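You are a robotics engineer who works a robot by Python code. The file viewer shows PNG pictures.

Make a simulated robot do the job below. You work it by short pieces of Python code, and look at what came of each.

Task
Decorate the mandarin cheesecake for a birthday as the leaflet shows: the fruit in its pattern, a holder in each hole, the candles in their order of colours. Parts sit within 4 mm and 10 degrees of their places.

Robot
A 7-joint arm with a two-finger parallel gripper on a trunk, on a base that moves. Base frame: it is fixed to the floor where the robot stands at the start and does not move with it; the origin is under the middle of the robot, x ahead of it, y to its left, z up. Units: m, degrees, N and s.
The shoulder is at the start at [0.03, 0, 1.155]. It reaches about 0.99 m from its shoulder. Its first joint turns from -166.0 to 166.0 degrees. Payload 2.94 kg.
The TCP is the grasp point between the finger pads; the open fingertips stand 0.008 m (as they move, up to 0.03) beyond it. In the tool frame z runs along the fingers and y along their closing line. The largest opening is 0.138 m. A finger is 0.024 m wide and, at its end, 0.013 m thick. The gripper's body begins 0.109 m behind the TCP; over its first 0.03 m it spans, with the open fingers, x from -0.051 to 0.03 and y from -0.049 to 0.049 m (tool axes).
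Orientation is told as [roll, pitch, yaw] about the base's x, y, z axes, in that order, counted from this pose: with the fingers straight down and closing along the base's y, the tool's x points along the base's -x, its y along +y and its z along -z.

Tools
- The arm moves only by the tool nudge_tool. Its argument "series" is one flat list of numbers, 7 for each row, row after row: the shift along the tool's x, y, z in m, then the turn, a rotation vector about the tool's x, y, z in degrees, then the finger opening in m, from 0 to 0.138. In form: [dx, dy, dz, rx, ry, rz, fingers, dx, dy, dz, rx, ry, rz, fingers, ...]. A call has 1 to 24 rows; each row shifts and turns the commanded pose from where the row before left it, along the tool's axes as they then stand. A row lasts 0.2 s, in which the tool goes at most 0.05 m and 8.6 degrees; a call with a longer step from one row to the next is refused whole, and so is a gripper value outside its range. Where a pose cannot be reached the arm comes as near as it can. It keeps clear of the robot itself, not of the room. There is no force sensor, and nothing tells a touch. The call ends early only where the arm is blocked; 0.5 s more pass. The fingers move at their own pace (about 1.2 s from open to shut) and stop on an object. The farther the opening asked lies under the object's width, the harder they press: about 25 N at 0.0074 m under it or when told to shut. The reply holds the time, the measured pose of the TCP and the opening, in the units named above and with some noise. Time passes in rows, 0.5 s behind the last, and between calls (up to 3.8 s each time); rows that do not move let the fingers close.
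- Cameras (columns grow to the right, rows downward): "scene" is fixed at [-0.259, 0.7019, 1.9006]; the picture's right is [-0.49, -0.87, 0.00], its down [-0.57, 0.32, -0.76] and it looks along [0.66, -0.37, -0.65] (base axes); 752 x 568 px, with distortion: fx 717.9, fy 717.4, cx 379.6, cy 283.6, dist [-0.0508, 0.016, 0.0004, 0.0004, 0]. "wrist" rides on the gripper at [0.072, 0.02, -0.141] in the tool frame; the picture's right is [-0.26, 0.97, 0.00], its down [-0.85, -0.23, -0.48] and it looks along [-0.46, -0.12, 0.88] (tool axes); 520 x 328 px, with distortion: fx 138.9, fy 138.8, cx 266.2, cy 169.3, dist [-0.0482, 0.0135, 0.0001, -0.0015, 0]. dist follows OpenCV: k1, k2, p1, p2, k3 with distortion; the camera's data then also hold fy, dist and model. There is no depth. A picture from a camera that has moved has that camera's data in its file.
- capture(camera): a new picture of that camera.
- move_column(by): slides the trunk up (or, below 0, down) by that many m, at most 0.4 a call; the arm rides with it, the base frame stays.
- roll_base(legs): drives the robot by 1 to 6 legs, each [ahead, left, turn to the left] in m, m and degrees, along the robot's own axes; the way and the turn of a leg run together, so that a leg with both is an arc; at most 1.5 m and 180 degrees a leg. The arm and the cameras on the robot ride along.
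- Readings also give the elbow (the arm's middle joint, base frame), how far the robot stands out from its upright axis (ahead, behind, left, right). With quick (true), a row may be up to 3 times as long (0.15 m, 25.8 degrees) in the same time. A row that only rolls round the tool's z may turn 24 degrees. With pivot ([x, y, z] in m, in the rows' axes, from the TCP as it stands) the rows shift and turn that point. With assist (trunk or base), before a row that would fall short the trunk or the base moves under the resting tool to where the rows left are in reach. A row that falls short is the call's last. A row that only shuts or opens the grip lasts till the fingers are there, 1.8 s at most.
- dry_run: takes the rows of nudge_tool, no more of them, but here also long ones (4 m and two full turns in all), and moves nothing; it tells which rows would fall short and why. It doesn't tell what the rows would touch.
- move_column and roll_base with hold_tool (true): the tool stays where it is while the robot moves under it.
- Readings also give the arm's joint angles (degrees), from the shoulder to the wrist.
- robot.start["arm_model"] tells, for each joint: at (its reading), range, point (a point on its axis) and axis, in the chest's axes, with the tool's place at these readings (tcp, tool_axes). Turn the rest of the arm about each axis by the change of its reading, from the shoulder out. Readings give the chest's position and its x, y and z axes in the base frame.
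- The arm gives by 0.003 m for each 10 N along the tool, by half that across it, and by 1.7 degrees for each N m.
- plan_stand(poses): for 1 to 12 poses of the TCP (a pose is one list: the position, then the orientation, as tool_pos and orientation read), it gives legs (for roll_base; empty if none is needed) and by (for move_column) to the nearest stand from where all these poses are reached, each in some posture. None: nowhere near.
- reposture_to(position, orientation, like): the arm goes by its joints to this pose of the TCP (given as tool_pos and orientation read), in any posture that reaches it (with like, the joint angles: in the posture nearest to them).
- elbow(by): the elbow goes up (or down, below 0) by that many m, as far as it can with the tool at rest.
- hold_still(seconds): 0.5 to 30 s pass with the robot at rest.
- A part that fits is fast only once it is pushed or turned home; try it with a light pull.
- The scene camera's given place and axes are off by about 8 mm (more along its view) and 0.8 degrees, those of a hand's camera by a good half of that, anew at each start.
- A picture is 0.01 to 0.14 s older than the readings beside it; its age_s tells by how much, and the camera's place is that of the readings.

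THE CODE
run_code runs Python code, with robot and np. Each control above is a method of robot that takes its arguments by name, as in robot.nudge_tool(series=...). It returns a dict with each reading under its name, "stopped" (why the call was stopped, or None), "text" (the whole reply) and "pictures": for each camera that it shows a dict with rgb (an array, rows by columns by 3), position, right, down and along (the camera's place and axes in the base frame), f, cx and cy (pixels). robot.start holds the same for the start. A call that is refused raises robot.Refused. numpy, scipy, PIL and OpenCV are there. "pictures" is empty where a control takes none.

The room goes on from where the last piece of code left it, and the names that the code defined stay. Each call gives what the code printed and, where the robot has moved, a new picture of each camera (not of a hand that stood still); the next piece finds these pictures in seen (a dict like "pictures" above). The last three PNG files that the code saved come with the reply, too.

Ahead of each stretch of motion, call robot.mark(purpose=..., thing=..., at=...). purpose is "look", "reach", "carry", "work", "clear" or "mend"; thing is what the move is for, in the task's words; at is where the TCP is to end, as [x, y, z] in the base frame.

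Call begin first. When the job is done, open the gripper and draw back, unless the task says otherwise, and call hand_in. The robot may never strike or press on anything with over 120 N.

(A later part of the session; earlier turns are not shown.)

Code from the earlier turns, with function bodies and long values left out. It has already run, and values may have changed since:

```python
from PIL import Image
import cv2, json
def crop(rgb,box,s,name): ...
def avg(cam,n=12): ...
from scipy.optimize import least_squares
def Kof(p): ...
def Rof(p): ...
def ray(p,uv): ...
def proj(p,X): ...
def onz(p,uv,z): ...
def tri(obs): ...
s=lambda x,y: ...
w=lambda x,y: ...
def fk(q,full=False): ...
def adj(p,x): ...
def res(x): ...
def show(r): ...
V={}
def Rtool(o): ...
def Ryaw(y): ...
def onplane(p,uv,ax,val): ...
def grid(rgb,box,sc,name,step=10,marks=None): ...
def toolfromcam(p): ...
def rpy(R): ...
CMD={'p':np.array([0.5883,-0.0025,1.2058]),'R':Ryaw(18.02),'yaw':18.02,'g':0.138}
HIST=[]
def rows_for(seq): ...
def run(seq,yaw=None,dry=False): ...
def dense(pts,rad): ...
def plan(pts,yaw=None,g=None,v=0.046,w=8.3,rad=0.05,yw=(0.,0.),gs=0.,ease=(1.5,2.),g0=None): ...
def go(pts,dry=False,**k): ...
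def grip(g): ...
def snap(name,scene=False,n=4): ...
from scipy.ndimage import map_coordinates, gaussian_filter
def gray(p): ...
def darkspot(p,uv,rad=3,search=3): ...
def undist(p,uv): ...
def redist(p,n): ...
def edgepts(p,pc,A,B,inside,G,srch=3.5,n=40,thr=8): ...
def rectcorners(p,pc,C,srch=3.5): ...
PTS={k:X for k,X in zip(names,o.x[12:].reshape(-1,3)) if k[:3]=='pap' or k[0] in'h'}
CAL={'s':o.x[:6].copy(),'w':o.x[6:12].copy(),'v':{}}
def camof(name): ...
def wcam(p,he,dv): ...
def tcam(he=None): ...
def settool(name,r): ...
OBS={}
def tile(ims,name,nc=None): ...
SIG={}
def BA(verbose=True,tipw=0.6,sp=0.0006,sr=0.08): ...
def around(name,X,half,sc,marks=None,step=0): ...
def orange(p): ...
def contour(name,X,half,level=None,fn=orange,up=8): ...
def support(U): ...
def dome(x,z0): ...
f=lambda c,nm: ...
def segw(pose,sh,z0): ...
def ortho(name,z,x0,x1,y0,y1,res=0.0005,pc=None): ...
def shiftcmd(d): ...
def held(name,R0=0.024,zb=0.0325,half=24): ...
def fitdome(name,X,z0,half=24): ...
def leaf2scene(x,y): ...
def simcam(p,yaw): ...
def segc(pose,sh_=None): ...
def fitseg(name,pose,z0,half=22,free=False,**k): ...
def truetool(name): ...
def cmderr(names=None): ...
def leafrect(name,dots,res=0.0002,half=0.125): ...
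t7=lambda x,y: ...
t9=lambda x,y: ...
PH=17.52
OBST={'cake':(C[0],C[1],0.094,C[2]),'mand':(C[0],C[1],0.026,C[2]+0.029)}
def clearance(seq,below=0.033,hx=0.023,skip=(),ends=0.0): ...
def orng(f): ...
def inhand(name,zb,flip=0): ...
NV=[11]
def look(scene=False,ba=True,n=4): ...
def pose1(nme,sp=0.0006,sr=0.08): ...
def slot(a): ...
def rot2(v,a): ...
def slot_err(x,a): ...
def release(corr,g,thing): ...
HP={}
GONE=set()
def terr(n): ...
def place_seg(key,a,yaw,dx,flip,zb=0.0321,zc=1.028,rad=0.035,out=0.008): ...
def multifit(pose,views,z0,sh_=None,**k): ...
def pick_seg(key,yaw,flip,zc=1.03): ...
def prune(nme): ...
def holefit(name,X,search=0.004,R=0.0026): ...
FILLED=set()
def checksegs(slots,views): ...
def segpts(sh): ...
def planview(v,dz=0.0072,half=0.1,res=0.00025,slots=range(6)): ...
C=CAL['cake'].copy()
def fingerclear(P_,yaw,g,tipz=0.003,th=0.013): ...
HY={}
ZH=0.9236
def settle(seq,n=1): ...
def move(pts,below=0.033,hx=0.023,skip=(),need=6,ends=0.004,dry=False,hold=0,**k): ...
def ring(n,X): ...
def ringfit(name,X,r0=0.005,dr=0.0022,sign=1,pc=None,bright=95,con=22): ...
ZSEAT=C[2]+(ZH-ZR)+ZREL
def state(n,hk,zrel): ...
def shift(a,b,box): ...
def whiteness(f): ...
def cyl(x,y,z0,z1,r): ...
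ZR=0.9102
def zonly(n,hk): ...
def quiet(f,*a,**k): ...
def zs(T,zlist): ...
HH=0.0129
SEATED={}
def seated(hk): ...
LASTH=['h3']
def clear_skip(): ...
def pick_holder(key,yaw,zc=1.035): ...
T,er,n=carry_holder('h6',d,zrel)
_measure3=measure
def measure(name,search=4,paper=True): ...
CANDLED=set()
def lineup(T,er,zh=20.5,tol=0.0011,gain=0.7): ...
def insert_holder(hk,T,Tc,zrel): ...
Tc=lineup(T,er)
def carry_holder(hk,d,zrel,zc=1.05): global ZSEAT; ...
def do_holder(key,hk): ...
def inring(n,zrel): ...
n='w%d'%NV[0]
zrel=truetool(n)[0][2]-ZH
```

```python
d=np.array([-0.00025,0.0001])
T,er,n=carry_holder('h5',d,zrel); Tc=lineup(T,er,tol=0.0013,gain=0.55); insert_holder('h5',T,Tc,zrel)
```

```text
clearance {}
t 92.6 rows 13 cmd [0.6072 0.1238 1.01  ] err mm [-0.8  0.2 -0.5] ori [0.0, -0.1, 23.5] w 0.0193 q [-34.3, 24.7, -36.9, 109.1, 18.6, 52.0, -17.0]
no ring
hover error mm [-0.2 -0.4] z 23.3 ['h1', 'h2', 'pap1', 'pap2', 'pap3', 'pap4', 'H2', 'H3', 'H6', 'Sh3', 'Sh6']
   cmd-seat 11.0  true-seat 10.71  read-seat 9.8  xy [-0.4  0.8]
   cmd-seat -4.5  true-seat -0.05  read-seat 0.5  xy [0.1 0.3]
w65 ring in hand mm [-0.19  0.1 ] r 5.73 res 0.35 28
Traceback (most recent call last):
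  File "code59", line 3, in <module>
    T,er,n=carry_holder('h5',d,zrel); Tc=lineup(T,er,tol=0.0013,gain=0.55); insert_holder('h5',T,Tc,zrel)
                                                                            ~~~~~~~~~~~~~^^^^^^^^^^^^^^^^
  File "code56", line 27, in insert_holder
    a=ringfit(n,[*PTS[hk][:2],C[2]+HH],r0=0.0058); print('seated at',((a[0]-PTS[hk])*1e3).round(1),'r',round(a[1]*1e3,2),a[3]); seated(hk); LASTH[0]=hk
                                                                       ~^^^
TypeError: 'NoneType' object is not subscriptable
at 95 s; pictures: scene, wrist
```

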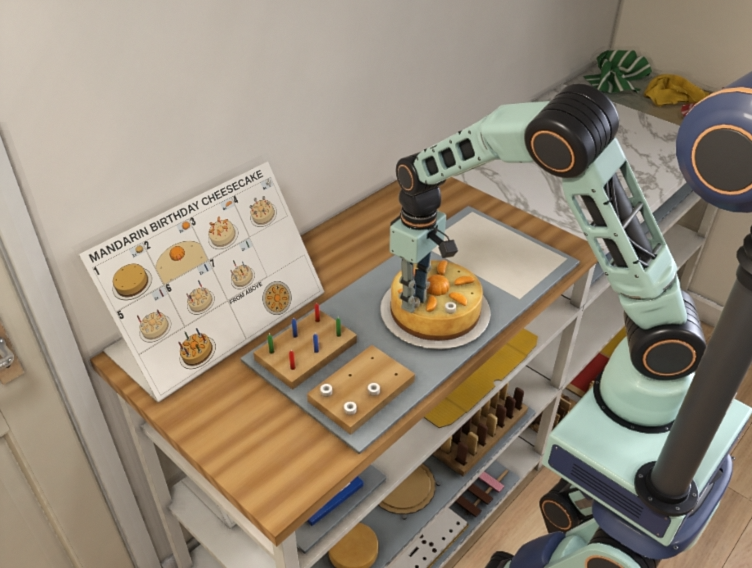

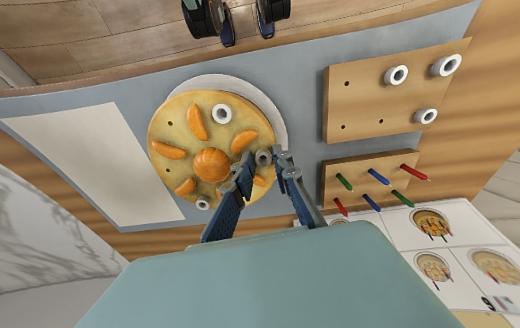

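```python
n='w%d'%NV[0]; a=ringfit(n,[*PTS['h5'][:2],C[2]+HH],r0=0.0057,bright=50,con=8); print(a,None if a is None else (a[0]-PTS['h5'])*1e3)
seated('h5'); LASTH[0]='h5'
im0=grid(V[n]['f32']*1.3,(233,128,293,188),9,None,10,proj(camof(n),cyl(*PTS['h5'][:2],C[2],C[2]+HH,0.01055)[48::2]))
def pick_holder(key,yaw,zc=1.035):
    P_=PTS[key][:2]; zg=0.9432
    V['sx']=avg('scene',2)[0]; a=ringfit('sx',PTS[key],r0=0.0053); assert a and np.linalg.norm(a[0][:2]-P_)<0.0015,a
    robot.mark(purpose='reach',thing='candle holder',at=[*P_,zg])
    move([[*CMD['p'][:2],zc],[*P_,zc-0.01],[*P_,zg]],yaw=yaw,g=0.034,gs=0.04,yw=(0.03,0.035),rad=0.035,hx=0.012,below=0.03,ends=0.006,ease=(2.5,5),need=5,skip=[key])
    GONE.add(key); del OBST[key]; n=quiet(look); tp,tR=truetool(n); a=ringfit(n,PTS[key],r0=0.0058,bright=55,con=10); er=a[0][:2]-tp[:2]; print('holder-tool',(rot2(er,-yaw)*1e3).round(1),'z',tp[2].round(4),'feat',list(OBS.get(n,[])))
    assert np.linalg.norm(er)<0.004
    if abs(rot2(er,-yaw)[1])>0.001 or np.linalg.norm(er)>0.002:
        p=CMD['p']+np.r_[er*0.6,0]; quiet(run,[(p,CMD['R'],CMD['g']),(p,CMD['R'],0.012)])
    else: quiet(grip,0.012)
    n=quiet(look); zrel=truetool(n)[0][2]-ZH; print('zrel',zrel.round(4),'w',HIST[-1][2]['gripper_width']); assert 0.018<HIST[-1][2]['gripper_width']<0.022
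    r_=inring(n,zrel); d0=rot2(PTS[key][:2]-truetool(n)[0][:2],-yaw); print(d0*1e3)
    return np.array([d0[0] if r_ is None else r_[0][0],0.0001]),zrel
def insert_holder(hk,T,Tc,zrel):
    FILLED.add(hk); z0=(CMD['p'][2]-ZSEAT)*1e3
    zs(Tc,[z0-3,(z0-3+11)/2,11]); n=quiet(look); h=zonly(n,hk); assert h<0.0132,'blocked'
    er=T-truetool(n)[0][:2]; Tc=Tc+0.5*er
    robot.mark(purpose='work',thing='candle holder',at=[*Tc,ZSEAT])
    zs(Tc,[6.5,2,-2,-4.5,-4.5]); n=quiet(look); h=zonly(n,hk); inring(n,zrel); assert abs(h)<0.0012,'not seated'
    robot.mark(purpose='clear',thing='candle holder',at=[*Tc,ZSEAT])
    p=np.r_[Tc,ZSEAT-0.0005]; quiet(run,[(p,CMD['R'],CMD['g']),(p,CMD['R'],0.0265)]); n=quiet(look); seated(hk); LASTH[0]=hk
    a=ringfit(n,[*PTS[hk][:2],C[2]+HH],r0=0.0057,bright=50,con=8)
    if a: print('seated at',((a[0]-PTS[hk])*1e3).round(1),'r',round(a[1]*1e3,2),a[3])
    return grid(V[n]['f32']*1.3,(233,128,293,188),9,None,10,proj(camof(n),cyl(*PTS[hk][:2],C[2],C[2]+HH,0.01055)[48::2]))
def do_holder(key,hk):
    d,zrel=pick_holder(key,HY[hk]); T,er,n=carry_holder(hk,d,zrel); Tc=lineup(T,er,tol=0.0013,gain=0.55); return insert_holder(hk,T,Tc,zrel)
assert a is not None and np.linalg.norm(a[0][:2]-PTS['h5'][:2])<0.0015
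im1=do_holder('H2','h2'); tile([im0,im1],'t.png')
```

```text
(array([0.6065, 0.1237, 0.9675]), np.float64(0.005341463080904617), np.float64(0.00024073902584262862), np.int64(36)) [-0.3862 -0.0943 12.8977]
clearance {}
t 98.0 rows 11 cmd [0.4831 0.2829 0.9432] err mm [-0.7 -0.8 -0.4] ori [0.1, 0.1, 19.6] w 0.0345 q [-55.4, 29.7, -30.6, 113.7, 22.1, 42.3, 10.0]
holder-tool [ 0.6 -0.3] z 0.9437 feat ['h1', 'h2', 'pap1', 'H3', 'H6', 'Sh6']
zrel 0.0198 w 0.0193
w68 ring in hand mm [ 1.06 -0.03] r 5.72 res 0.17 30
[0.3331 0.0654]
clearance {}
t 103.1 rows 17 cmd [ 0.6487 -0.012   1.0102] err mm [ 0.4  0.2 -2.1] ori [0.1, 0.0, 19.6] w 0.0193 q [-18.8, 27.4, -40.8, 106.9, 22.0, 53.8, -33.7]
w69 ring in hand mm [ 0.68 -0.58] r 5.39 res 0.34 36
hover error mm [-0.1 -0.4] z 21.8 ['h1', 'h4', 'pap1', 'pap2', 'pap3', 'pap4', 'Sh6', 'Sh5']
   cmd-seat 11.0  true-seat 10.12  read-seat 10.1  xy [-0.9 -0. ]
   cmd-seat -4.5  true-seat -0.15  read-seat 0.2  xy [-1.1 -0.1]
w71 ring in hand mm [ 0.8  -0.18] r 5.51 res 0.18 34
seated at [-0.5  0.1 13. ] r 5.58 35
at 106 s; pictures: scene, wrist, t.png
```

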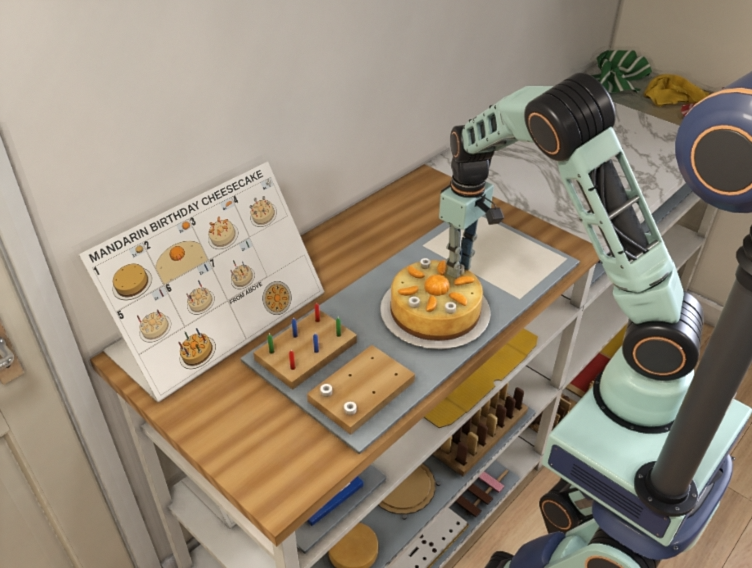

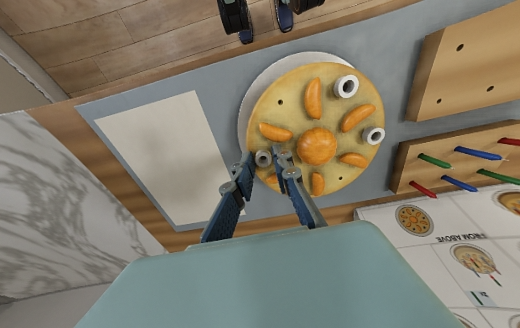

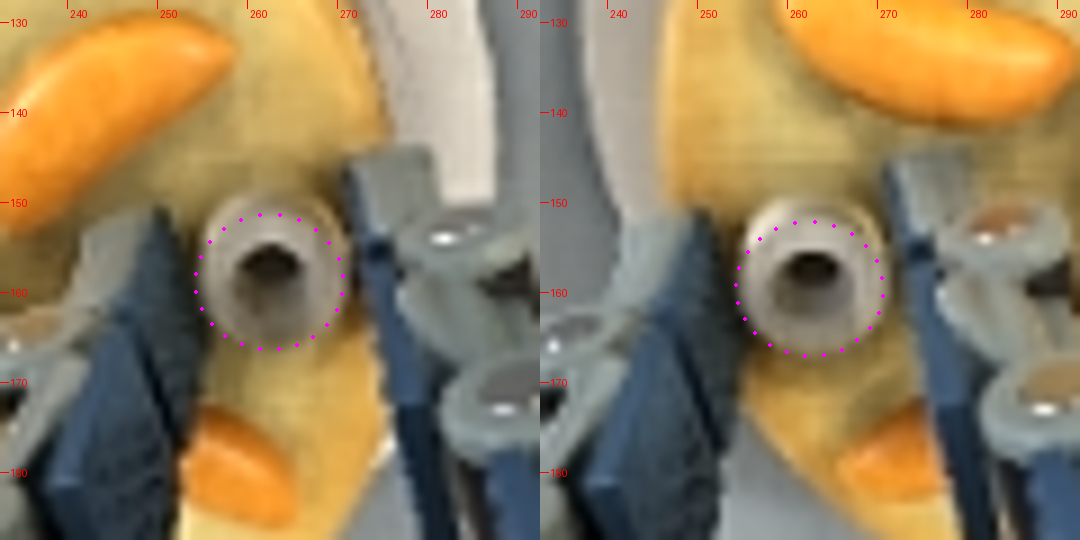

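```python
BA(False); C=CAL['cake'].copy()
for k in PTS:
    if k[0]=='S': print(k,PTS[k],((PTS[k]-PTS[k[1:]])*1e3).round(1))
sb={'r1':(349,522),'b1':(261,584),'g1':(166,648),'g2':(434,581),'b2':(346,645),'r2':(251,712)}
CN={k:onz(camof('s0'),s(*uv),ZR)[0] for k,uv in sb.items()}
print(CN)
n='w%d'%NV[0]
tile([grid(V['w66']['f32'],(315,140,445,225),6,None,10,proj(camof('w66'),[X+[0,0,z] for X in CN.values() for z in(0,0.04,0.05)])),grid(V['w10']['f32'],(310,0,520,130),4,None,10,proj(camof('w10'),[X+[0,0,z] for X in CN.values() for z in(0,0.04,0.05)])),grid(V['s0']['f32'],(255,295,360,380),7,None,10,proj(camof('s0'),[X+[0,0,z] for X in CN.values() for z in(0,0.04,0.05)]))],'t.png',2)
```

```text
cost 106.9 scene [-1.1  6.2  1.9] [ 0.09  0.56 -0.3 ] wrist [ 3.4  2.5 -3.3] [-0.03  0.28 -0.02] sd [0.2 0.5 0.9] [0.03 0.03 0.03]
cam in tool [ 0.0705  0.0229 -0.1451] tips [(0.1379, np.float64(0.0081)), (0.08, np.float64(0.0267))]
cake [0.628  0.0561 0.9548] r 0.0709 ang [-132.5  -72.4  -12.5   47.6  107.6  167.6]
Sh3 [0.6976 0.0403 0.9678] [ 0.3 -0.4 13.1]
Sh6 [0.5584 0.0711 0.9679] [-0.4 -0.3 13.1]
Sh5 [0.6062 0.124  0.9679] [-0.4  0.3 13.2]
{'r1': array([0.702 , 0.2893, 0.9102]), 'b1': array([0.6831, 0.346 , 0.9102]), 'g1': array([0.6654, 0.4035, 0.9102]), 'g2': array([0.6442, 0.2713, 0.9102]), 'b2': array([0.6258, 0.3278, 0.9102]), 'r2': array([0.6081, 0.3853, 0.9102])}
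at 106 s; pictures: t.png
```

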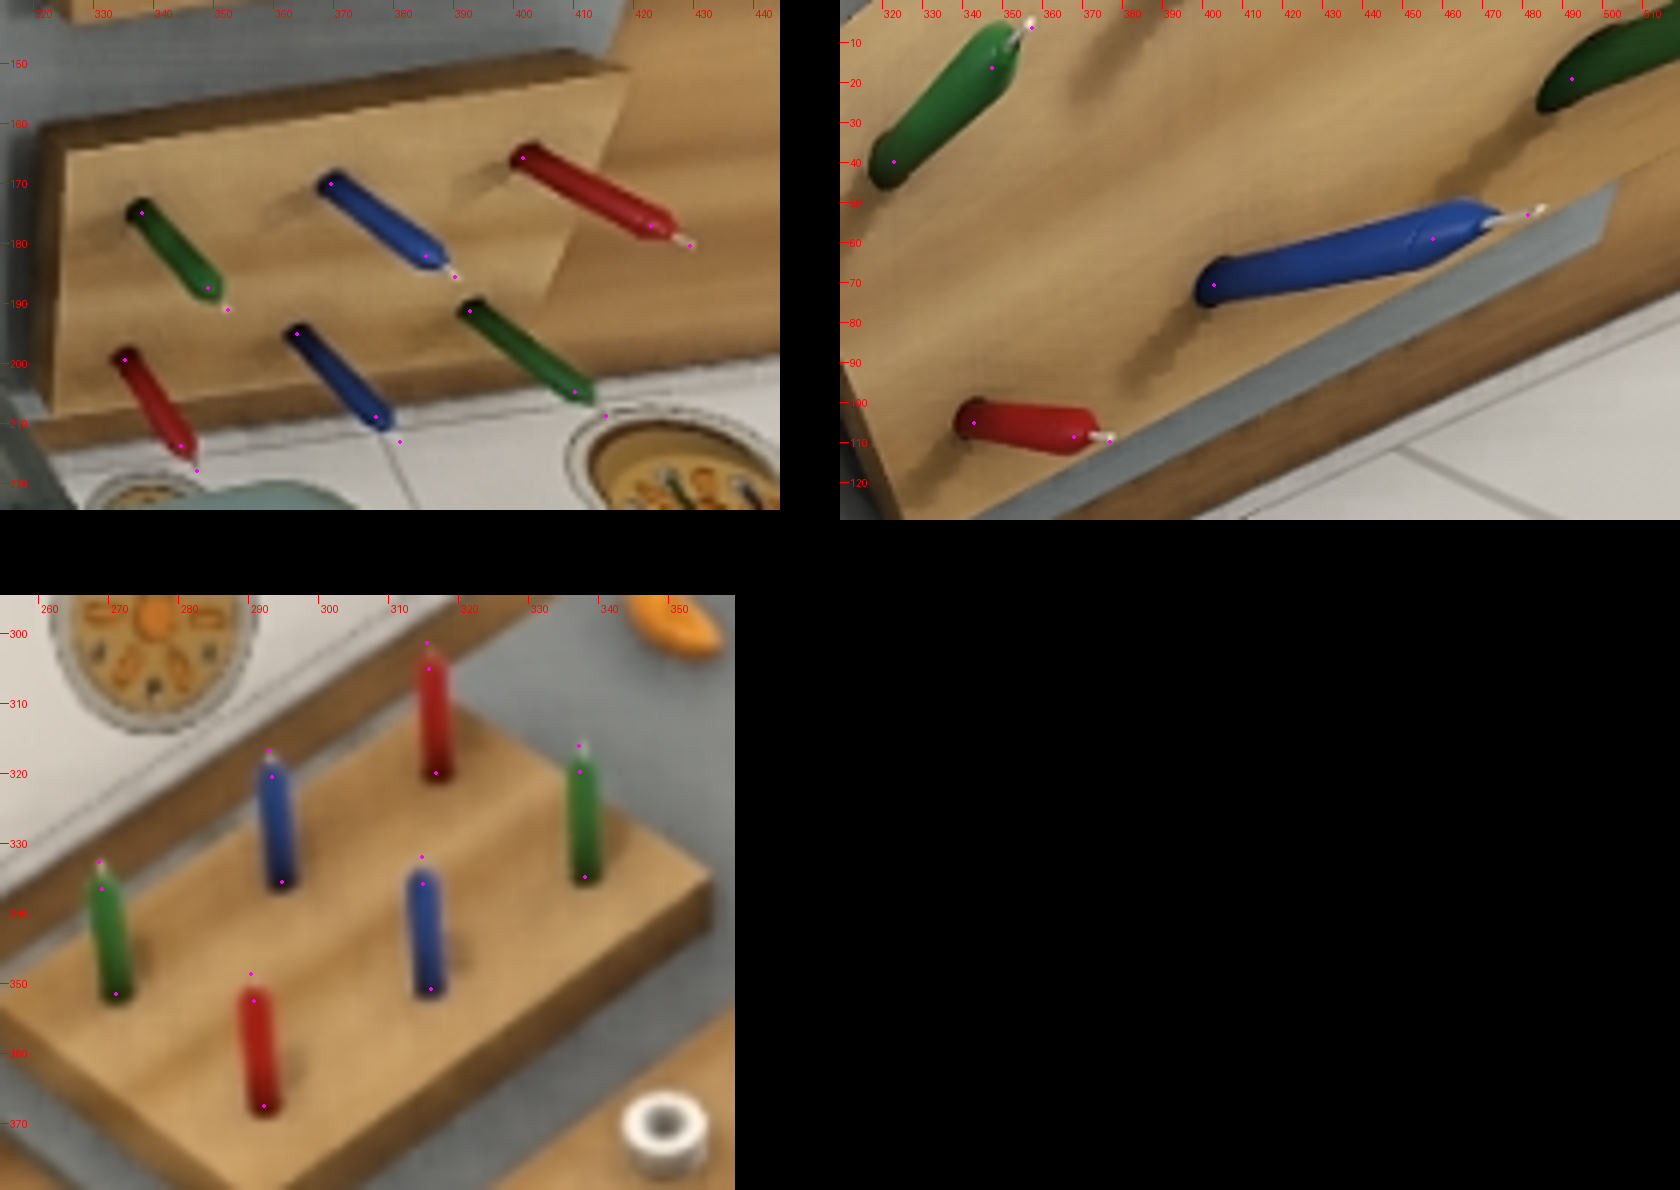

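```python
ZH=np.mean([PTS[k][2] for k in HP]); print(ZH); ZR=ZH-0.0134
for k,X in CN.items(): OBST['c'+k]=(X[0],X[1],0.005,ZR+0.052)
im1=do_holder('H3','h1'); im1.save('t.png')
```

```text
0.9237722399150708
clearance {}
t 109.2 rows 15 cmd [0.4647 0.3401 0.9432] err mm [-0.2 -1.3 -1.3] ori [-0.1, 0.1, -37.2] w 0.0333 q [-69.3, 37.8, -42.7, 106.9, 33.7, 48.8, 64.8]
holder-tool [0.3 2.4] z 0.9427 feat []
zrel 0.0191 w 0.0192
w74 ring in hand mm [1.46 0.94] r 5.6 res 0.41 36
[ 0.603  -0.0538]
clearance {}
t 114.3 rows 17 cmd [0.579  0.0046 1.0097] err mm [-0.6 -1.1 -1.2] ori [-0.1, 0.1, -37.2] w 0.0192 q [-38.3, 21.7, -56.9, 120.2, 23.8, 50.2, 23.0]
w75 ring in hand mm [1.47 0.14] r 5.99 res 0.3 35
hover error mm [-1.1 -0.7] z 22.9 ['h4', 'Sh6', 'Sh5']
   cmd-seat 11.0  true-seat 10.49  read-seat 10.7  xy [-0.9  1.1]
   cmd-seat -4.5  true-seat 0.23  read-seat 0.9  xy [-2.4  0.6]
w77 ring in hand mm [1.39 0.03] r 5.86 res 0.33 35
seated at [-0.8 -0.5 12.9] r 5.97 36
at 118 s; pictures: scene, wrist, t.png
```

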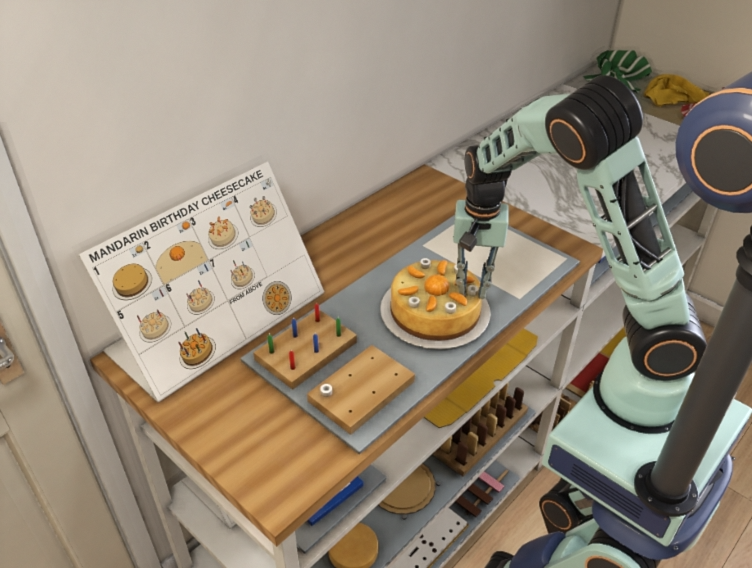

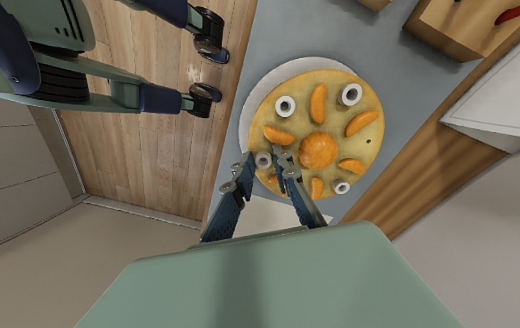

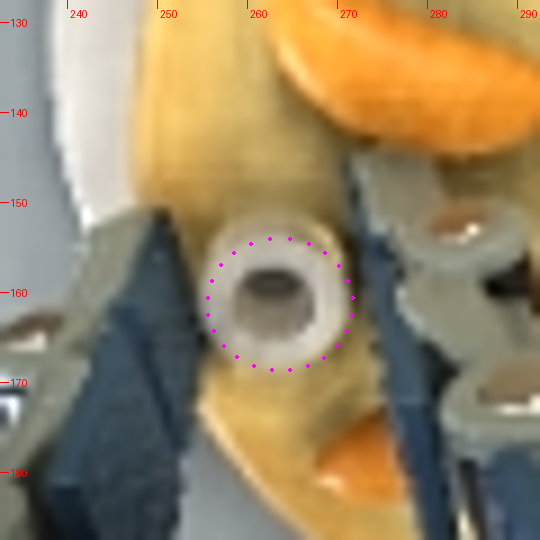

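```python
im1=do_holder('H6','h4'); im1.save('t.png')
```

```text
clearance {}
t 120.6 rows 14 cmd [0.5218 0.3581 0.9432] err mm [-2.9  0.1 -1.1] ori [-0.1, -0.2, -37.4] w 0.0331 q [-63.2, 44.4, -43.1, 95.9, 35.8, 54.4, 62.0]
holder-tool [2.6 2.4] z 0.9422 feat []
zrel 0.0194 w 0.0193
w80 ring in hand mm [-0.08  1.16] r 5.38 res 0.21 34
[-0.4007  0.5792]
clearance {}
t 125.3 rows 15 cmd [0.6759 0.1083 1.0101] err mm [-3.   1.  -2.8] ori [0.0, -0.2, -37.4] w 0.0193 q [-34.3, 37.6, -48.0, 96.4, 31.3, 60.3, 31.6]
w81 ring in hand mm [0.4  0.22] r 6.0 res 0.21 36
hover error mm [-1.9  2.1] z 21.1 ['pap2', 'pap3', 'Sh6', 'Sh5', 'Sh2', 'Sh1']
line-up error mm [-1.2  0.4] z 19.6 ['pap3', 'Sh6', 'Sh5', 'Sh2', 'Sh1']
   cmd-seat 11.0  true-seat 10.76  read-seat 9.4  xy [0.2 0.5]
   cmd-seat -4.5  true-seat -0.23  read-seat -2.1  xy [-0.   0.1]
w84 ring in hand mm [0.48 0.39] r 5.91 res 0.2 36
seated at [ 0.3  0.1 12.8] r 5.89 35
at 129 s; pictures: scene, wrist, t.png
```

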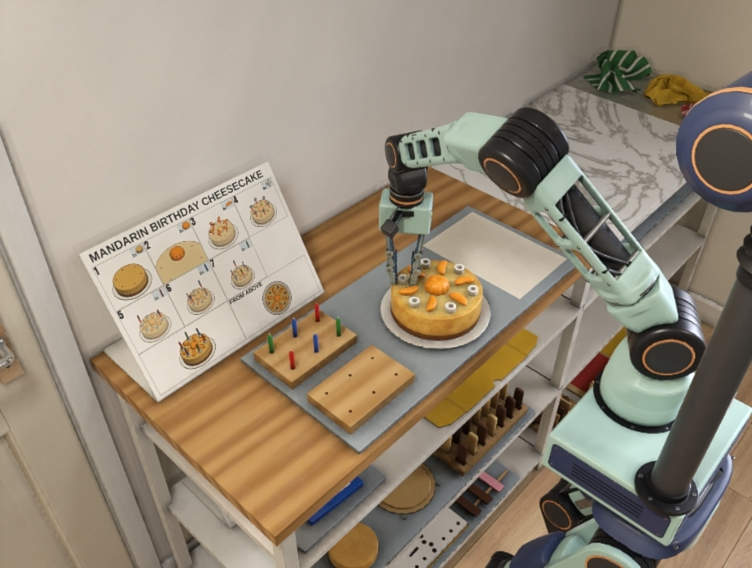

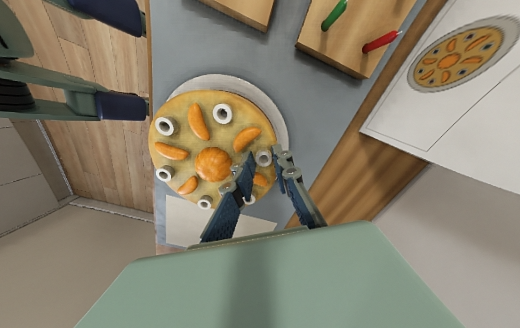

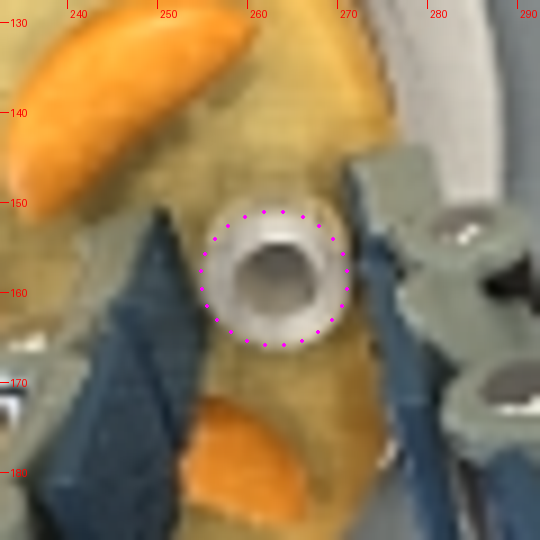

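```python
BA(False); C=CAL['cake'].copy()
for k in sorted(PTS):
    if k[0]=='S': print(k,PTS[k],((PTS[k]-PTS[k[1:]])*1e3).round(1))
def segpatch(v,a,dz=0.007,res=0.00015):
    r_=np.arange(0.028,0.090,res); t_=np.arange(0.016,-0.016,-res); Rg,Tg=np.meshgrid(r_,t_); ca,sa=np.cos(np.radians(a)),np.sin(np.radians(a))
    X=np.c_[(C[0]+Rg*ca-Tg*sa).ravel(),(C[1]+Rg*sa+Tg*ca).ravel(),np.full(Rg.size,C[2]+dz)]; U=proj(camof(v),X).reshape(Rg.shape+(2,)).astype(np.float32)
    O=np.clip(cv2.remap(V[v]['f32'],U[...,0],U[...,1],cv2.INTER_CUBIC)*1.15,0,255).astype(np.uint8).copy()
    P_=segpts(np.array([0.0444,0.0186,0.016,0.0046,0.43,0.0072])); hull=cv2.convexHull(np.c_[(P_[:,0]+0.0582-0.028)/res,(0.016-P_[:,1])/res].astype(np.int32)); cv2.polylines(O,[hull],True,(0,0,255),1)
    cv2.putText(O,'%s %d'%(v,a),(2,12),0,0.45,(0,0,0),1); return Image.fromarray(O)
last='w%d'%NV[0]; print(last)
vs={0:['w34','w72','w78','w60'],1:['w72','w78','w52','w60'],2:['w34','w72',last,'w78'],3:['w34','w72',last,'w66'],4:['w34','w66',last,'w60'],5:['w34','w66','w60','w78']}
tile([segpatch(v,PH+60*j) for j in range(6) for v in vs[j]],'t.png',4)
```

```text
cost 122.4 scene [-1.1  6.3  1.8] [ 0.09  0.56 -0.31] wrist [ 3.5  2.5 -3.3] [-0.03  0.28 -0.03] sd [0.2 0.5 0.9] [0.03 0.03 0.03]
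cam in tool [ 0.0705  0.0229 -0.1451] tips [(0.1379, np.float64(0.0081)), (0.08, np.float64(0.0267))]
cake [0.628  0.0561 0.9547] r 0.0709 ang [-132.5  -72.4  -12.5   47.6  107.6  167.6]
Sh1 [0.579  0.0024 0.9659] [-1.2 -1.5 11.2]
Sh2 [ 0.649  -0.0136  0.9648] [-0.5 -2.1 10.1]
Sh3 [0.6976 0.0403 0.9678] [ 0.4 -0.4 13.1]
Sh5 [0.6063 0.124  0.9678] [-0.3  0.2 13.2]
Sh6 [0.5585 0.071  0.9677] [-0.3 -0.4 13. ]
w85
at 129 s; pictures: t.png
```

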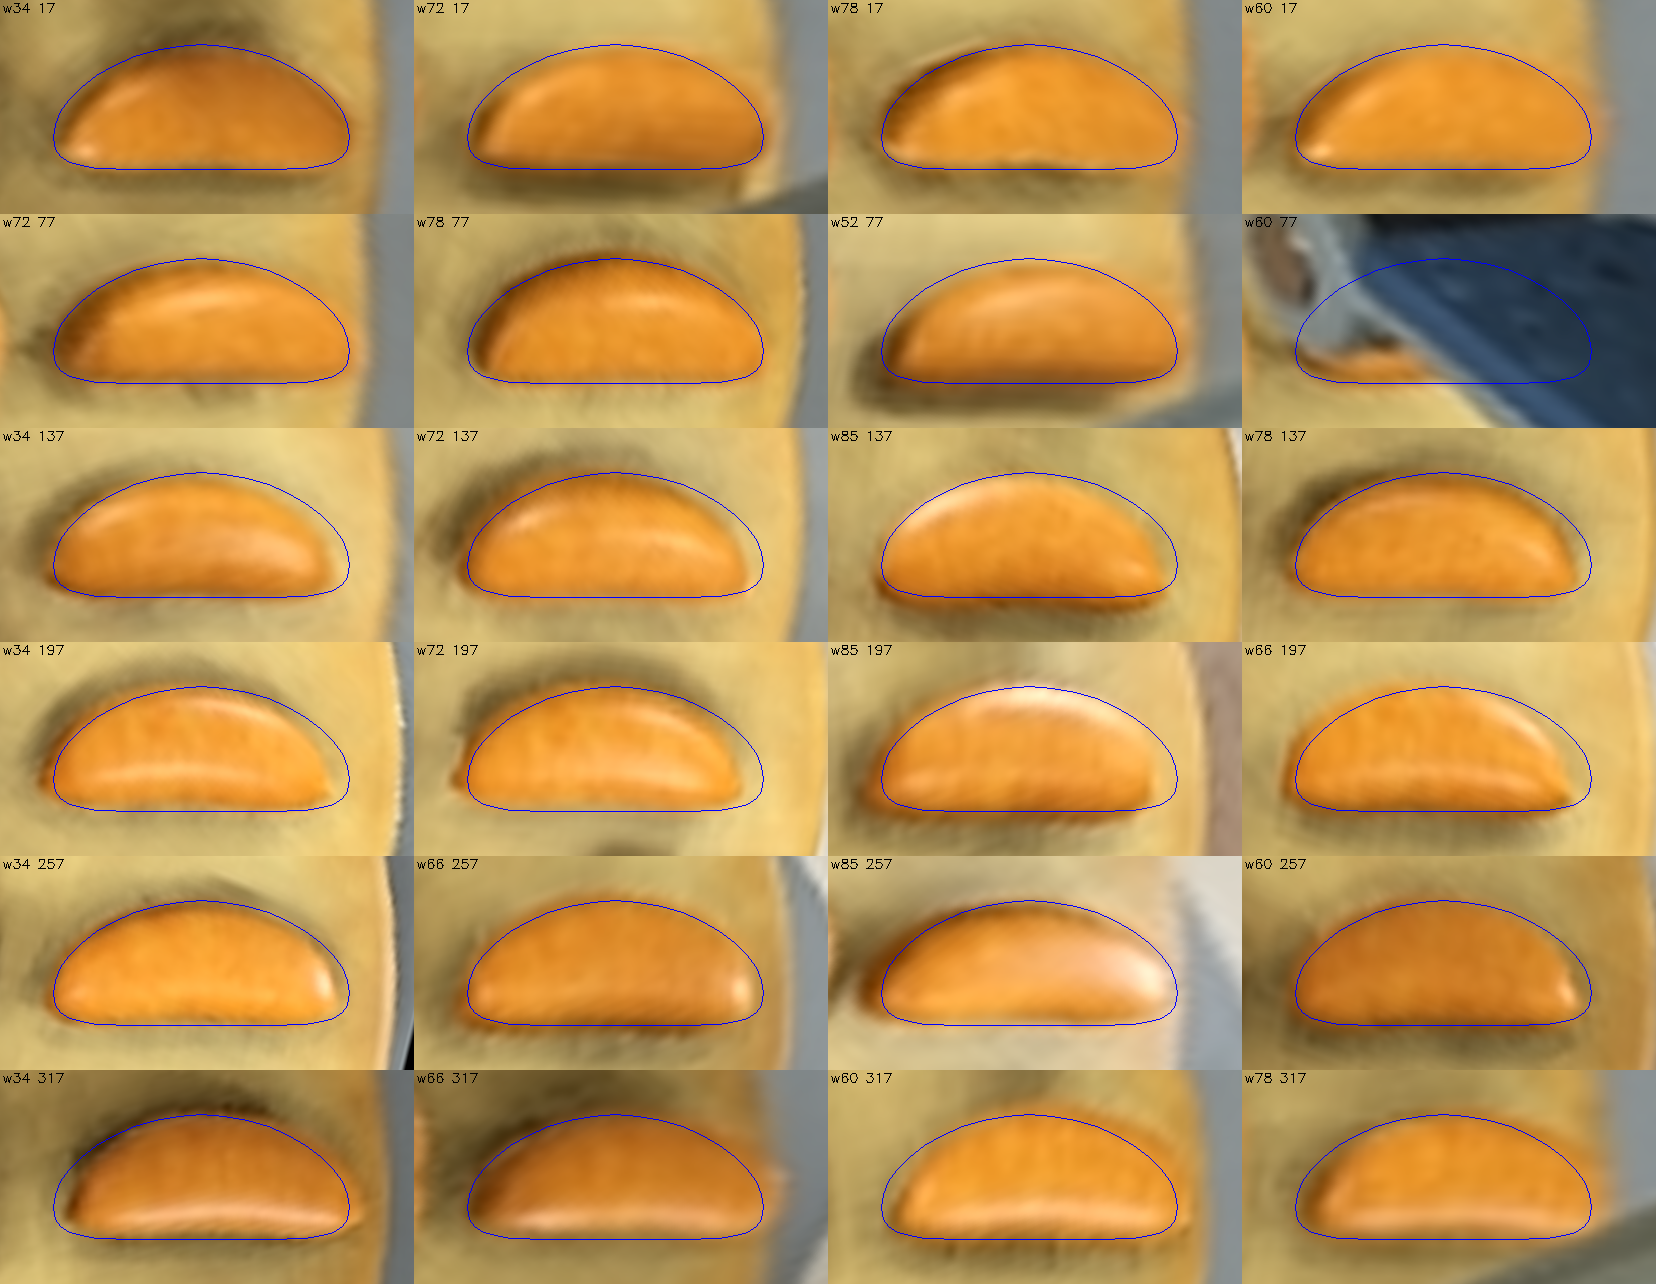

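```python
for hk in SEATED:
    k='S'+hk
    if k in('Sh1','Sh2'): PTS[k]=onz(camof('w85'),proj(camof('w85'),PTS[k]),C[2]+0.0131)[0]
    print(k,PTS.get(k))
def colmap(kind):
    def fn(f):
        r,g,b=f[...,0],f[...,1],f[...,2]
        return {'r':r-1.75*g+10,'g':g-r+12,'b':b-r+22}[kind]
    return fn
def axisobs(v,A,B,kind,ts,R=0.004):
    """image points of the candle's centre line, found across it at the fractions ts from A to B"""
    pc=camof(v); f=V[v]['f32']; out=[]
    for t in ts:
        X=A+(B-A)*t; d=(B-A)/np.linalg.norm(B-A); side=np.cross(d,X-pc['position']); side/=np.linalg.norm(side)
        if ((X-pc['position'])@Rof(pc))[2]<0.03: continue
        ss=np.linspace(-0.009,0.009,91); U=proj(pc,X+np.outer(ss,side))
        if U.min()<2 or U[:,0].max()>f.shape[1]-3 or U[:,1].max()>f.shape[0]-3: continue
        c=np.stack([map_coordinates(f[...,k],[U[:,1],U[:,0]],order=1) for k in range(3)],1); m=colmap(kind)(c)
        if m[35:56].max()<25 or max(m[:5].max(),m[-5:].max())>14: continue
        core=c[np.argmax(m)]; e=[]
        for sl in (slice(0,46),slice(90,44,-1)):
            cc=c[sl]; bg=cc[:6].mean(0); al=(cc-bg)@(core-bg)/((core-bg)@(core-bg)); k=np.argmax(al>0.5)
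            if k==0: break
            e.append(np.interp(0.5,al[k-1:k+1],ss[sl][k-1:k+1]))
        if len(e)==2 and 0.006<e[1]-e[0]<0.0105: out.append((X+side*np.mean(e),side,e[1]-e[0],np.linalg.norm(X-pc['position'])/V[v]['f']))
    return out
def fitaxis(views,A,B,kind,ts=np.linspace(0.2,0.9,8),prior=None):
    A=np.array(A,float); B=np.array(B,float)
    for it in range(2):
        ob=[(v,o) for v in views for o in axisobs(v,A,B,kind,ts)]
        def rs(x):
            r=[]
            for v,(X,side,wd,px) in ob:
                t=(X[2]-A[2])/(B[2]-A[2]); r.append(side[:2]@(x[:2]*(1-t)+x[2:]*t-X[:2])/px/0.3)
            return np.r_[r,(x-np.r_[A[:2],B[:2]])/0.01]
        o=least_squares(rs,np.r_[A[:2],B[:2]],loss='soft_l1',x_scale=.01); A[:2]=o.x[:2]; B[:2]=o.x[2:]
    return A,B,np.median([o_[2] for v,o_ in ob]),len(ob),sorted({v for v,_ in ob}),np.abs(o.fun).mean()
CAX={}
for k,X in CN.items():
    A,B,wd,no,vs_,e=fitaxis(['s0','w7','w9','w10','w12','w13','w17','w25','w26','w35','w63','w66','w69','w72','w85'],[X[0],X[1],ZR],[X[0],X[1],ZR+0.04],k[0]); CAX[k]=(A,B); print(k,A,'lean mm per 40',((B-A)[:2]*1e3).round(1),'dia',round(wd*1e3,1),no,len(vs_),round(e,2))
```

```text
Sh3 [0.6976 0.0403 0.9678]
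Sh6 [0.5585 0.071  0.9677]
Sh5 [0.6063 0.124  0.9678]
Sh2 [ 0.6487 -0.0103  0.9678]
Sh1 [0.5796 0.0042 0.9678]
Sh4 None
r1 [0.7011 0.289  0.9104] lean mm per 40 [-0.2 -0.2] dia 8.8 120 15 0.26
b1 [0.6829 0.3461 0.9104] lean mm per 40 [-0.   0.1] dia 8.7 88 11 0.18
g1 [0.6647 0.4033 0.9104] lean mm per 40 [-0.   0.1] dia 8.9 74 10 0.15
g2 [0.644  0.2711 0.9104] lean mm per 40 [ 0.  -0.2] dia 8.9 109 14 0.2
b2 [0.6256 0.3279 0.9104] lean mm per 40 [0.1 0.2] dia 8.8 80 10 0.24
r2 [0.6076 0.3855 0.9104] lean mm per 40 [ 0.  -0.1] dia 8.7 59 8 0.13
at 129 s; pictures: none, as the robot has not moved
```

```python
def holefit2(name,X,search=0.004,R=0.0028):
    p=V[name]; pc=camof(name); c=(X-pc['position'])@Rof(pc)
    if c[2]<0.03: return None
    px=np.linalg.norm(X-pc['position'])/p['f']; G=p['f32'][...,0]
    g=np.arange(-0.013,0.01301,0.0002); Xg,Yg=np.meshgrid(g,g,indexing='ij')
    U=proj(pc,np.c_[X[0]+Xg.ravel(),X[1]+Yg.ravel(),np.full(Xg.size,X[2])])
    if U.min()<1 or U[:,0].max()>G.shape[1]-2 or U[:,1].max()>G.shape[0]-2: return None
    U=U.reshape(Xg.shape+(2,)).astype(np.float32); F=cv2.remap(p['f32'],U[...,0],U[...,1],cv2.INTER_CUBIC); I=F[...,0]
    Sm=gaussian_filter(I,7)-gaussian_filter(I,16); Sm[np.hypot(Xg,Yg)>search]=1e9; i,j=np.unravel_index(Sm.argmin(),Sm.shape); cx,cy=g[i],g[j]
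    ro=R+1.3*px
    for it in range(4):
        rr=np.hypot(Xg-cx,Yg-cy); ring=(rr>ro)&(rr<ro+0.0006); bg=np.median(I[ring]); mn=I[rr<R].min()
        wt=np.clip((bg*0.88-I)/(0.55*(bg*0.88-mn)+1e-6),0,1)*(rr<ro)
        if wt.sum()<20: return None
        cx=(wt*Xg).sum()/wt.sum(); cy=(wt*Yg).sum()/wt.sum()
    if I[ring].min()<0.72*bg or mn>0.7*bg or (F[ring][:,2]/F[ring][:,0]).max()>0.72: return None
    return np.array([X[0]+cx,X[1]+cy,X[2]]),np.sqrt(wt.sum()*0.0002**2/np.pi)
for i in range(1,7): PTS['R%d'%i]=np.r_[PTS['H%d'%i][:2],ZR]
SIG['R']=0.3
_measure4=measure
def measure(name,search=4,paper=True):
    quiet(_measure4,name,search,paper); pc=camof(name)
    for i in range(1,7):
        if 'H%d'%i in GONE:
            a=holefit2(name,PTS['R%d'%i])
            if a: OBS[name]['R%d'%i]=proj(pc,a[0])[0]
    print(name,list(OBS[name]))
for v,ks in [('w62',[1,4]),('w66',[1,4,5]),('w69',[1,2,4,5]),('w72',[1,2,4,5]),('w52',[4]),('w63',[1,4,5])]:
    for i in ks:
        a=holefit2(v,PTS['R%d'%i])
        if a: OBS[v]['R%d'%i]=proj(camof(v),a[0])[0]; print(v,i,((a[0]-PTS['R%d'%i])*1e3).round(1),round(float(a[1])*1e3,1),end='; ')
print()
e=cmderr([k for k in list(CAL['v'])[-24:] if V[k]['cmd'][0][2]>0.995 or V[k]['cmd'][0][2]<0.95]); print(e.mean(0))
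```

```text
w62 1 [-0.1 -0.   0. ] 3.2; w62 4 [0.1 0.  0. ] 3.0; w66 1 [-0.   0.1  0. ] 3.2; w66 4 [0.1 0.1 0. ] 3.1; w66 5 [-0.2  0.3  0. ] 3.1; w69 1 [0.  0.4 0. ] 3.1; w69 4 [0.1 0.5 0. ] 3.2; w69 5 [0.2 0.8 0. ] 3.1; w72 1 [0.  0.3 0. ] 3.2; w72 4 [0.1 0.5 0. ] 3.0; w72 5 [0.  0.8 0. ] 3.2; w52 4 [0. 0. 0.] 3.3; w63 1 [-0.2  0.   0. ] 3.1; w63 4 [-0.2  0.1  0. ] 2.9; w63 5 [-0.2  0.3  0. ] 3.1; 
w58 [ 0.2  0.2 -0.9] [-0.16 -0.   -0.04]
w61 [-1.5  0.2 -1.1] [-0.04 -0.13 -0.02]
w62 [-1.4  0.4 -0.1] [ 0.06 -0.09  0.02]
w63 [-0.3 -0.4  0.3] [ 0.02 -0.04  0.01]
w64 [-0.8  0.6 -0.3] [ 0.03 -0.1   0.04]
w67 [-0.5 -0.1  0.5] [0.05 0.09 0.16]
w68 [-0.4 -0.2  0.2] [0.09 0.06 0.15]
w69 [-0.2 -0.4 -1. ] [0.13 0.02 0.09]
w70 [-0.1  0.2 -0.7] [0.01 0.04 0.12]
w75 [-1.  -0.7 -0.1] [-0.02  0.18  0.22]
w76 [-0.2 -0.1 -0.4] [-0.09  0.09  0.25]
w81 [-2.   1.9 -2.3] [-0.12 -0.09  0.17]
w82 [-2.3  1.3 -1.3] [-0.11 -0.11  0.16]
w83 [-1.6  1.8 -0.8] [-0.13 -0.12  0.13]
[-0.0009  0.0003 -0.0006]
at 129 s; pictures: none, as the robot has not moved
```

```python
ZG=ZR+0.0505
def reach_candle(key,yaw=17.5,zc=1.04,g=0.024,via=None):
    A,B=CAX[key]; P_=B[:2]
    V['sx']=avg('scene',2)[0]; ob=axisobs('sx',A,B,key[0],[0.4,0.6,0.8]); print('scene check',[(round(float(o[1][:2]@(o[0][:2]-P_))*1e3,1)) for o in ob])
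    robot.mark(purpose='reach',thing={'r':'red','b':'blue','g':'green'}[key[0]]+' candle',at=[*P_,ZG])
    move([[*CMD['p'][:2],zc]]+(via or [])+[[*P_,1.035],[*P_,ZG]],yaw=yaw,g=g,gs=0.04,yw=(0.03,0.05),rad=0.035,hx=0.012,below=0.03,ends=0.006,ease=(2.5,6),need=5,skip=['c'+key])
    n=quiet(look); tp,tR=truetool(n); er=P_-tp[:2]; print('candle-tool',(rot2(er,-yaw)*1e3).round(1),'z',tp[2].round(4),list(OBS.get(n,[])))
    return n,er
n,er=reach_candle('r1',g=0.0225)
A,B=CAX['r1']
grid(V[n]['f32']*1.2,(233,120,303,190),12,'w.png',10,proj(camof(n),[A+[0,0,z] for z in(0,0.04,0.045,0.051)]))
```

```text
scene check [0.1, -0.1, -0.1]
clearance {}
t 132.0 rows 13 cmd [0.701  0.2889 0.9609] err mm [-1.5  1.6 -0.5] ori [-0.1, -0.2, 17.6] w 0.0224 q [-33.1, 51.5, -31.4, 71.3, 26.8, 64.2, 0.4]
candle-tool [ 1.3 -2. ] z 0.961 ['pap4', 'Sh3', 'Sh5', 'Sh4', 'R4']
at 132 s; pictures: scene, wrist, w.png
```

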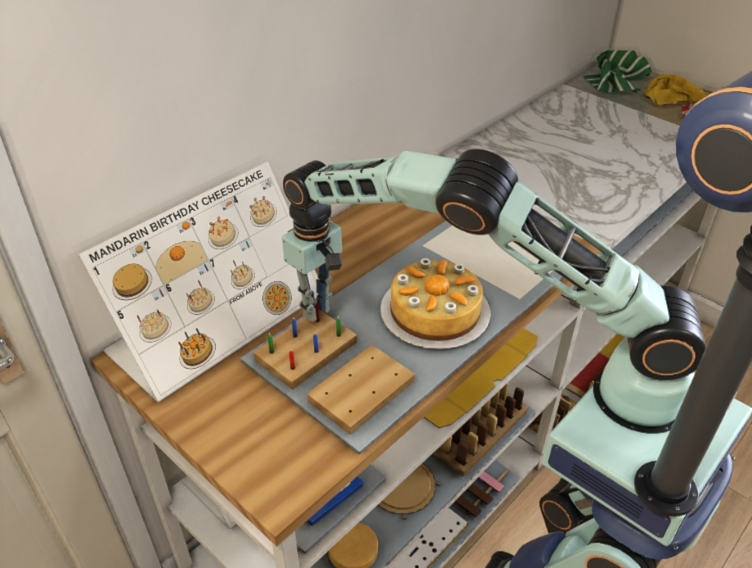

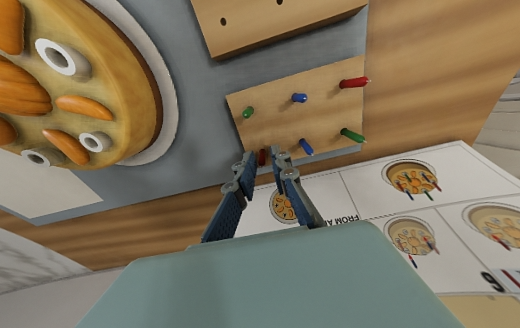

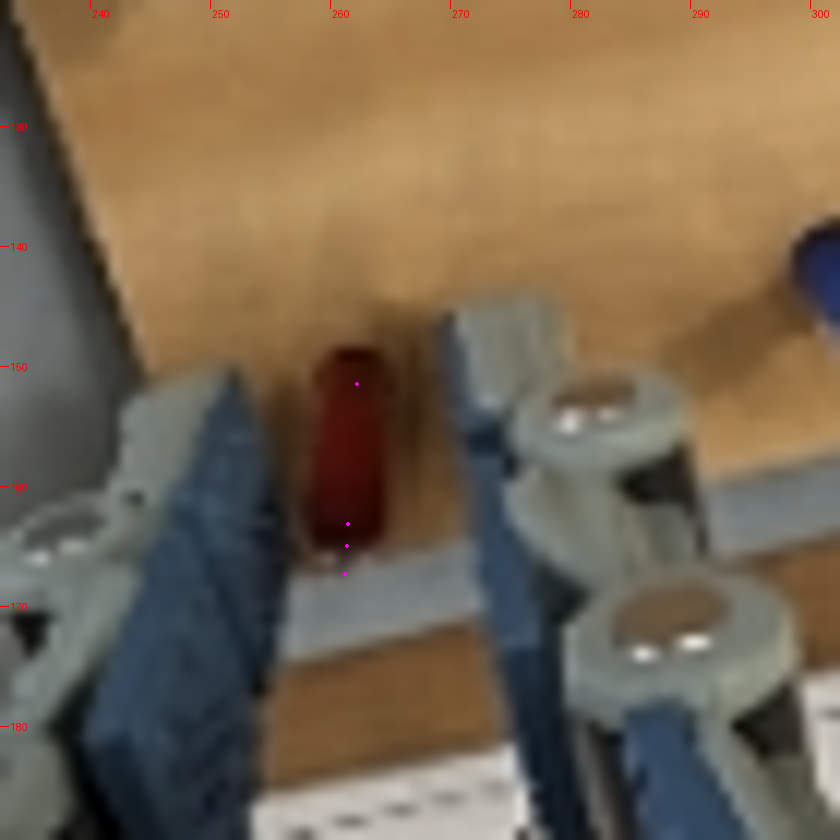

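```python
for v in ['w62','w66','w69','w72','w52','w63']:
    for k in [k for k in OBS[v] if k[0]=='R']: del OBS[v][k]
SIG['R']=0.5
def close_candle(key,er):
    yaw=CMD['yaw']
    if abs(rot2(er,-yaw)[1])>0.0008 or np.linalg.norm(er)>0.002:
        p=CMD['p']+np.r_[er*0.8,0]; quiet(run,[(p,CMD['R'],CMD['g']),(p,CMD['R'],0.002)])
    else: quiet(grip,0.002)
    n=quiet(look); tp,tR=truetool(n); d=rot2(CAX[key][1][:2]-tp[:2],-yaw); print('closed: candle-tool',(d*1e3).round(1),'z',tp[2].round(4),'w',HIST[-1][2]['gripper_width'],list(OBS.get(n,[])))
    del OBST['c'+key]; assert 0.005<HIST[-1][2]['gripper_width']<0.010
    return n,d,tp[2]-ZR
shiftcmd([-0.001,0.0008,-0.0005]); 
n,d,zg=close_candle('r1',er)
grid(V[n]['f32']*1.2,(233,120,303,190),12,'w.png',10,proj(camof(n),[A+[0,0,z] for z in(0,0.04,0.045,0.051)]))
```

```text
closed: candle-tool [-0.4 -0.6] z 0.9608 w 0.0093 ['Sh3', 'Sh5', 'Sh4']
at 133 s; pictures: scene, wrist, w.png
```

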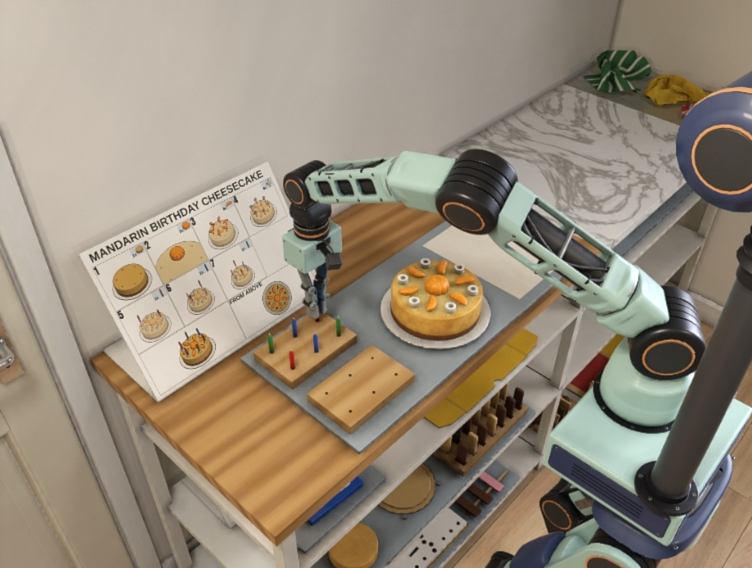

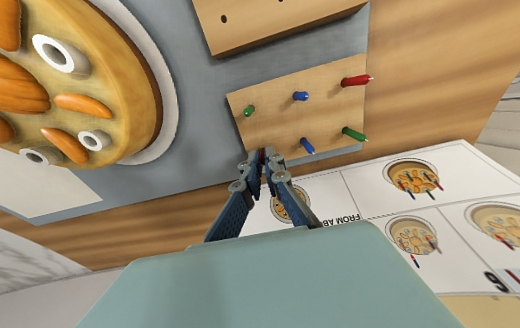

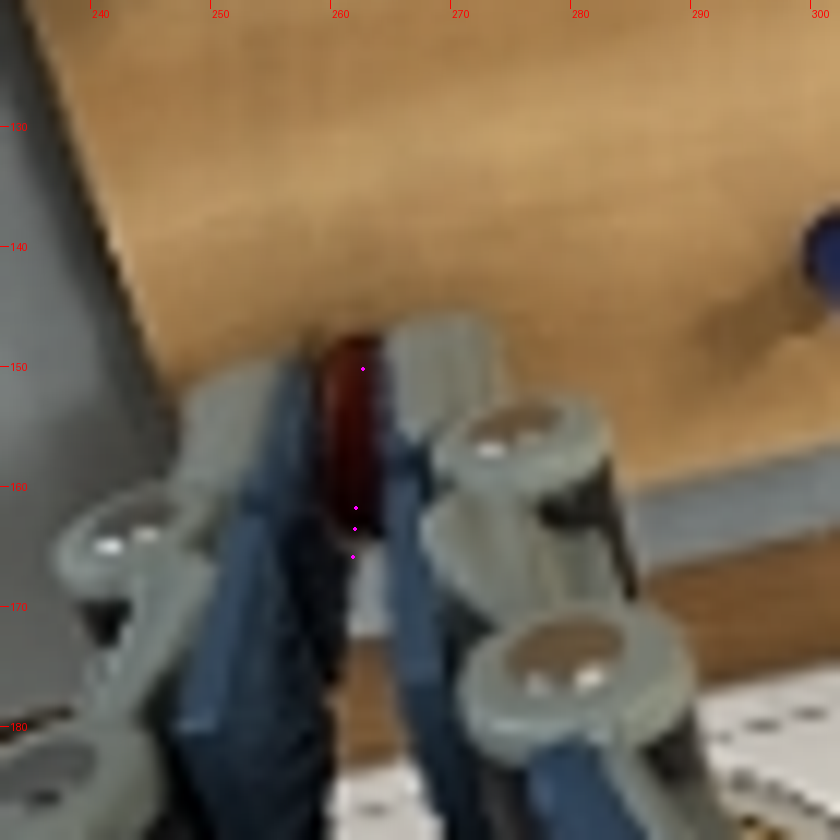

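```python
hk='h2'; SK=np.r_[PTS[hk][:2]+[-0.0004,0.0],C[2]+0.0131]; T=SK[:2]-rot2([d[0],0],CMD['yaw'])
robot.mark(purpose='carry',thing='red candle',at=[*T,1.02])
move([[*CMD['p'][:2],1.075],[*T,1.08],[*T,1.046]],rad=0.035,hx=0.012,below=0.073,ends=0.008,ease=(4,7),v=0.04,need=5)
n=look(True); tp,tR=truetool(n); print(tp,(tp[:2]-T)*1e3)
ax=lambda z:tp+tR@[-d[0],0,z]
tile([grid(V[n]['f32']*1.2,(240,125,290,175),14,None,10,proj(camof(n),[ax(z) for z in(0.05,0.06,0.07)]+list(cyl(*SK[:2],SK[2],SK[2],0.0058)[:48:3]))),around('s'+n,tp-[0,0,0.055],24,15,marks=[ax(z) for z in(0.03,0.04,0.05,0.06,0.07)])],'t.png')
```

```text
clearance {}
t 136.4 rows 16 cmd [ 0.6495 -0.0114  1.046 ] err mm [ 0.  -1.9 -2. ] ori [-0.3, 0.3, 17.4] w 0.0093 q [-19.4, 24.3, -41.2, 104.2, 18.3, 58.5, -28.5]
w88 cam-tool err mm [ 0.1 -1.   0. ] rpy [-0.18  0.18 17.54]
w88 ['pap1', 'pap2', 'pap3', 'pap4', 'Sh6', 'Sh5', 'Sh4', 'R1', 'R2', 'R4', 'R5', 'R6']
true-cmd mm [ 0.5 -0.7  0.2] px [0.  0.  0.  0.3 0.2 0.1 0.2 0.1 0.2 0.  0.1 0.1]
[ 0.6499 -0.0121  1.0462] [ 0.4587 -0.7443]
at 136 s; pictures: scene, wrist, t.png
```

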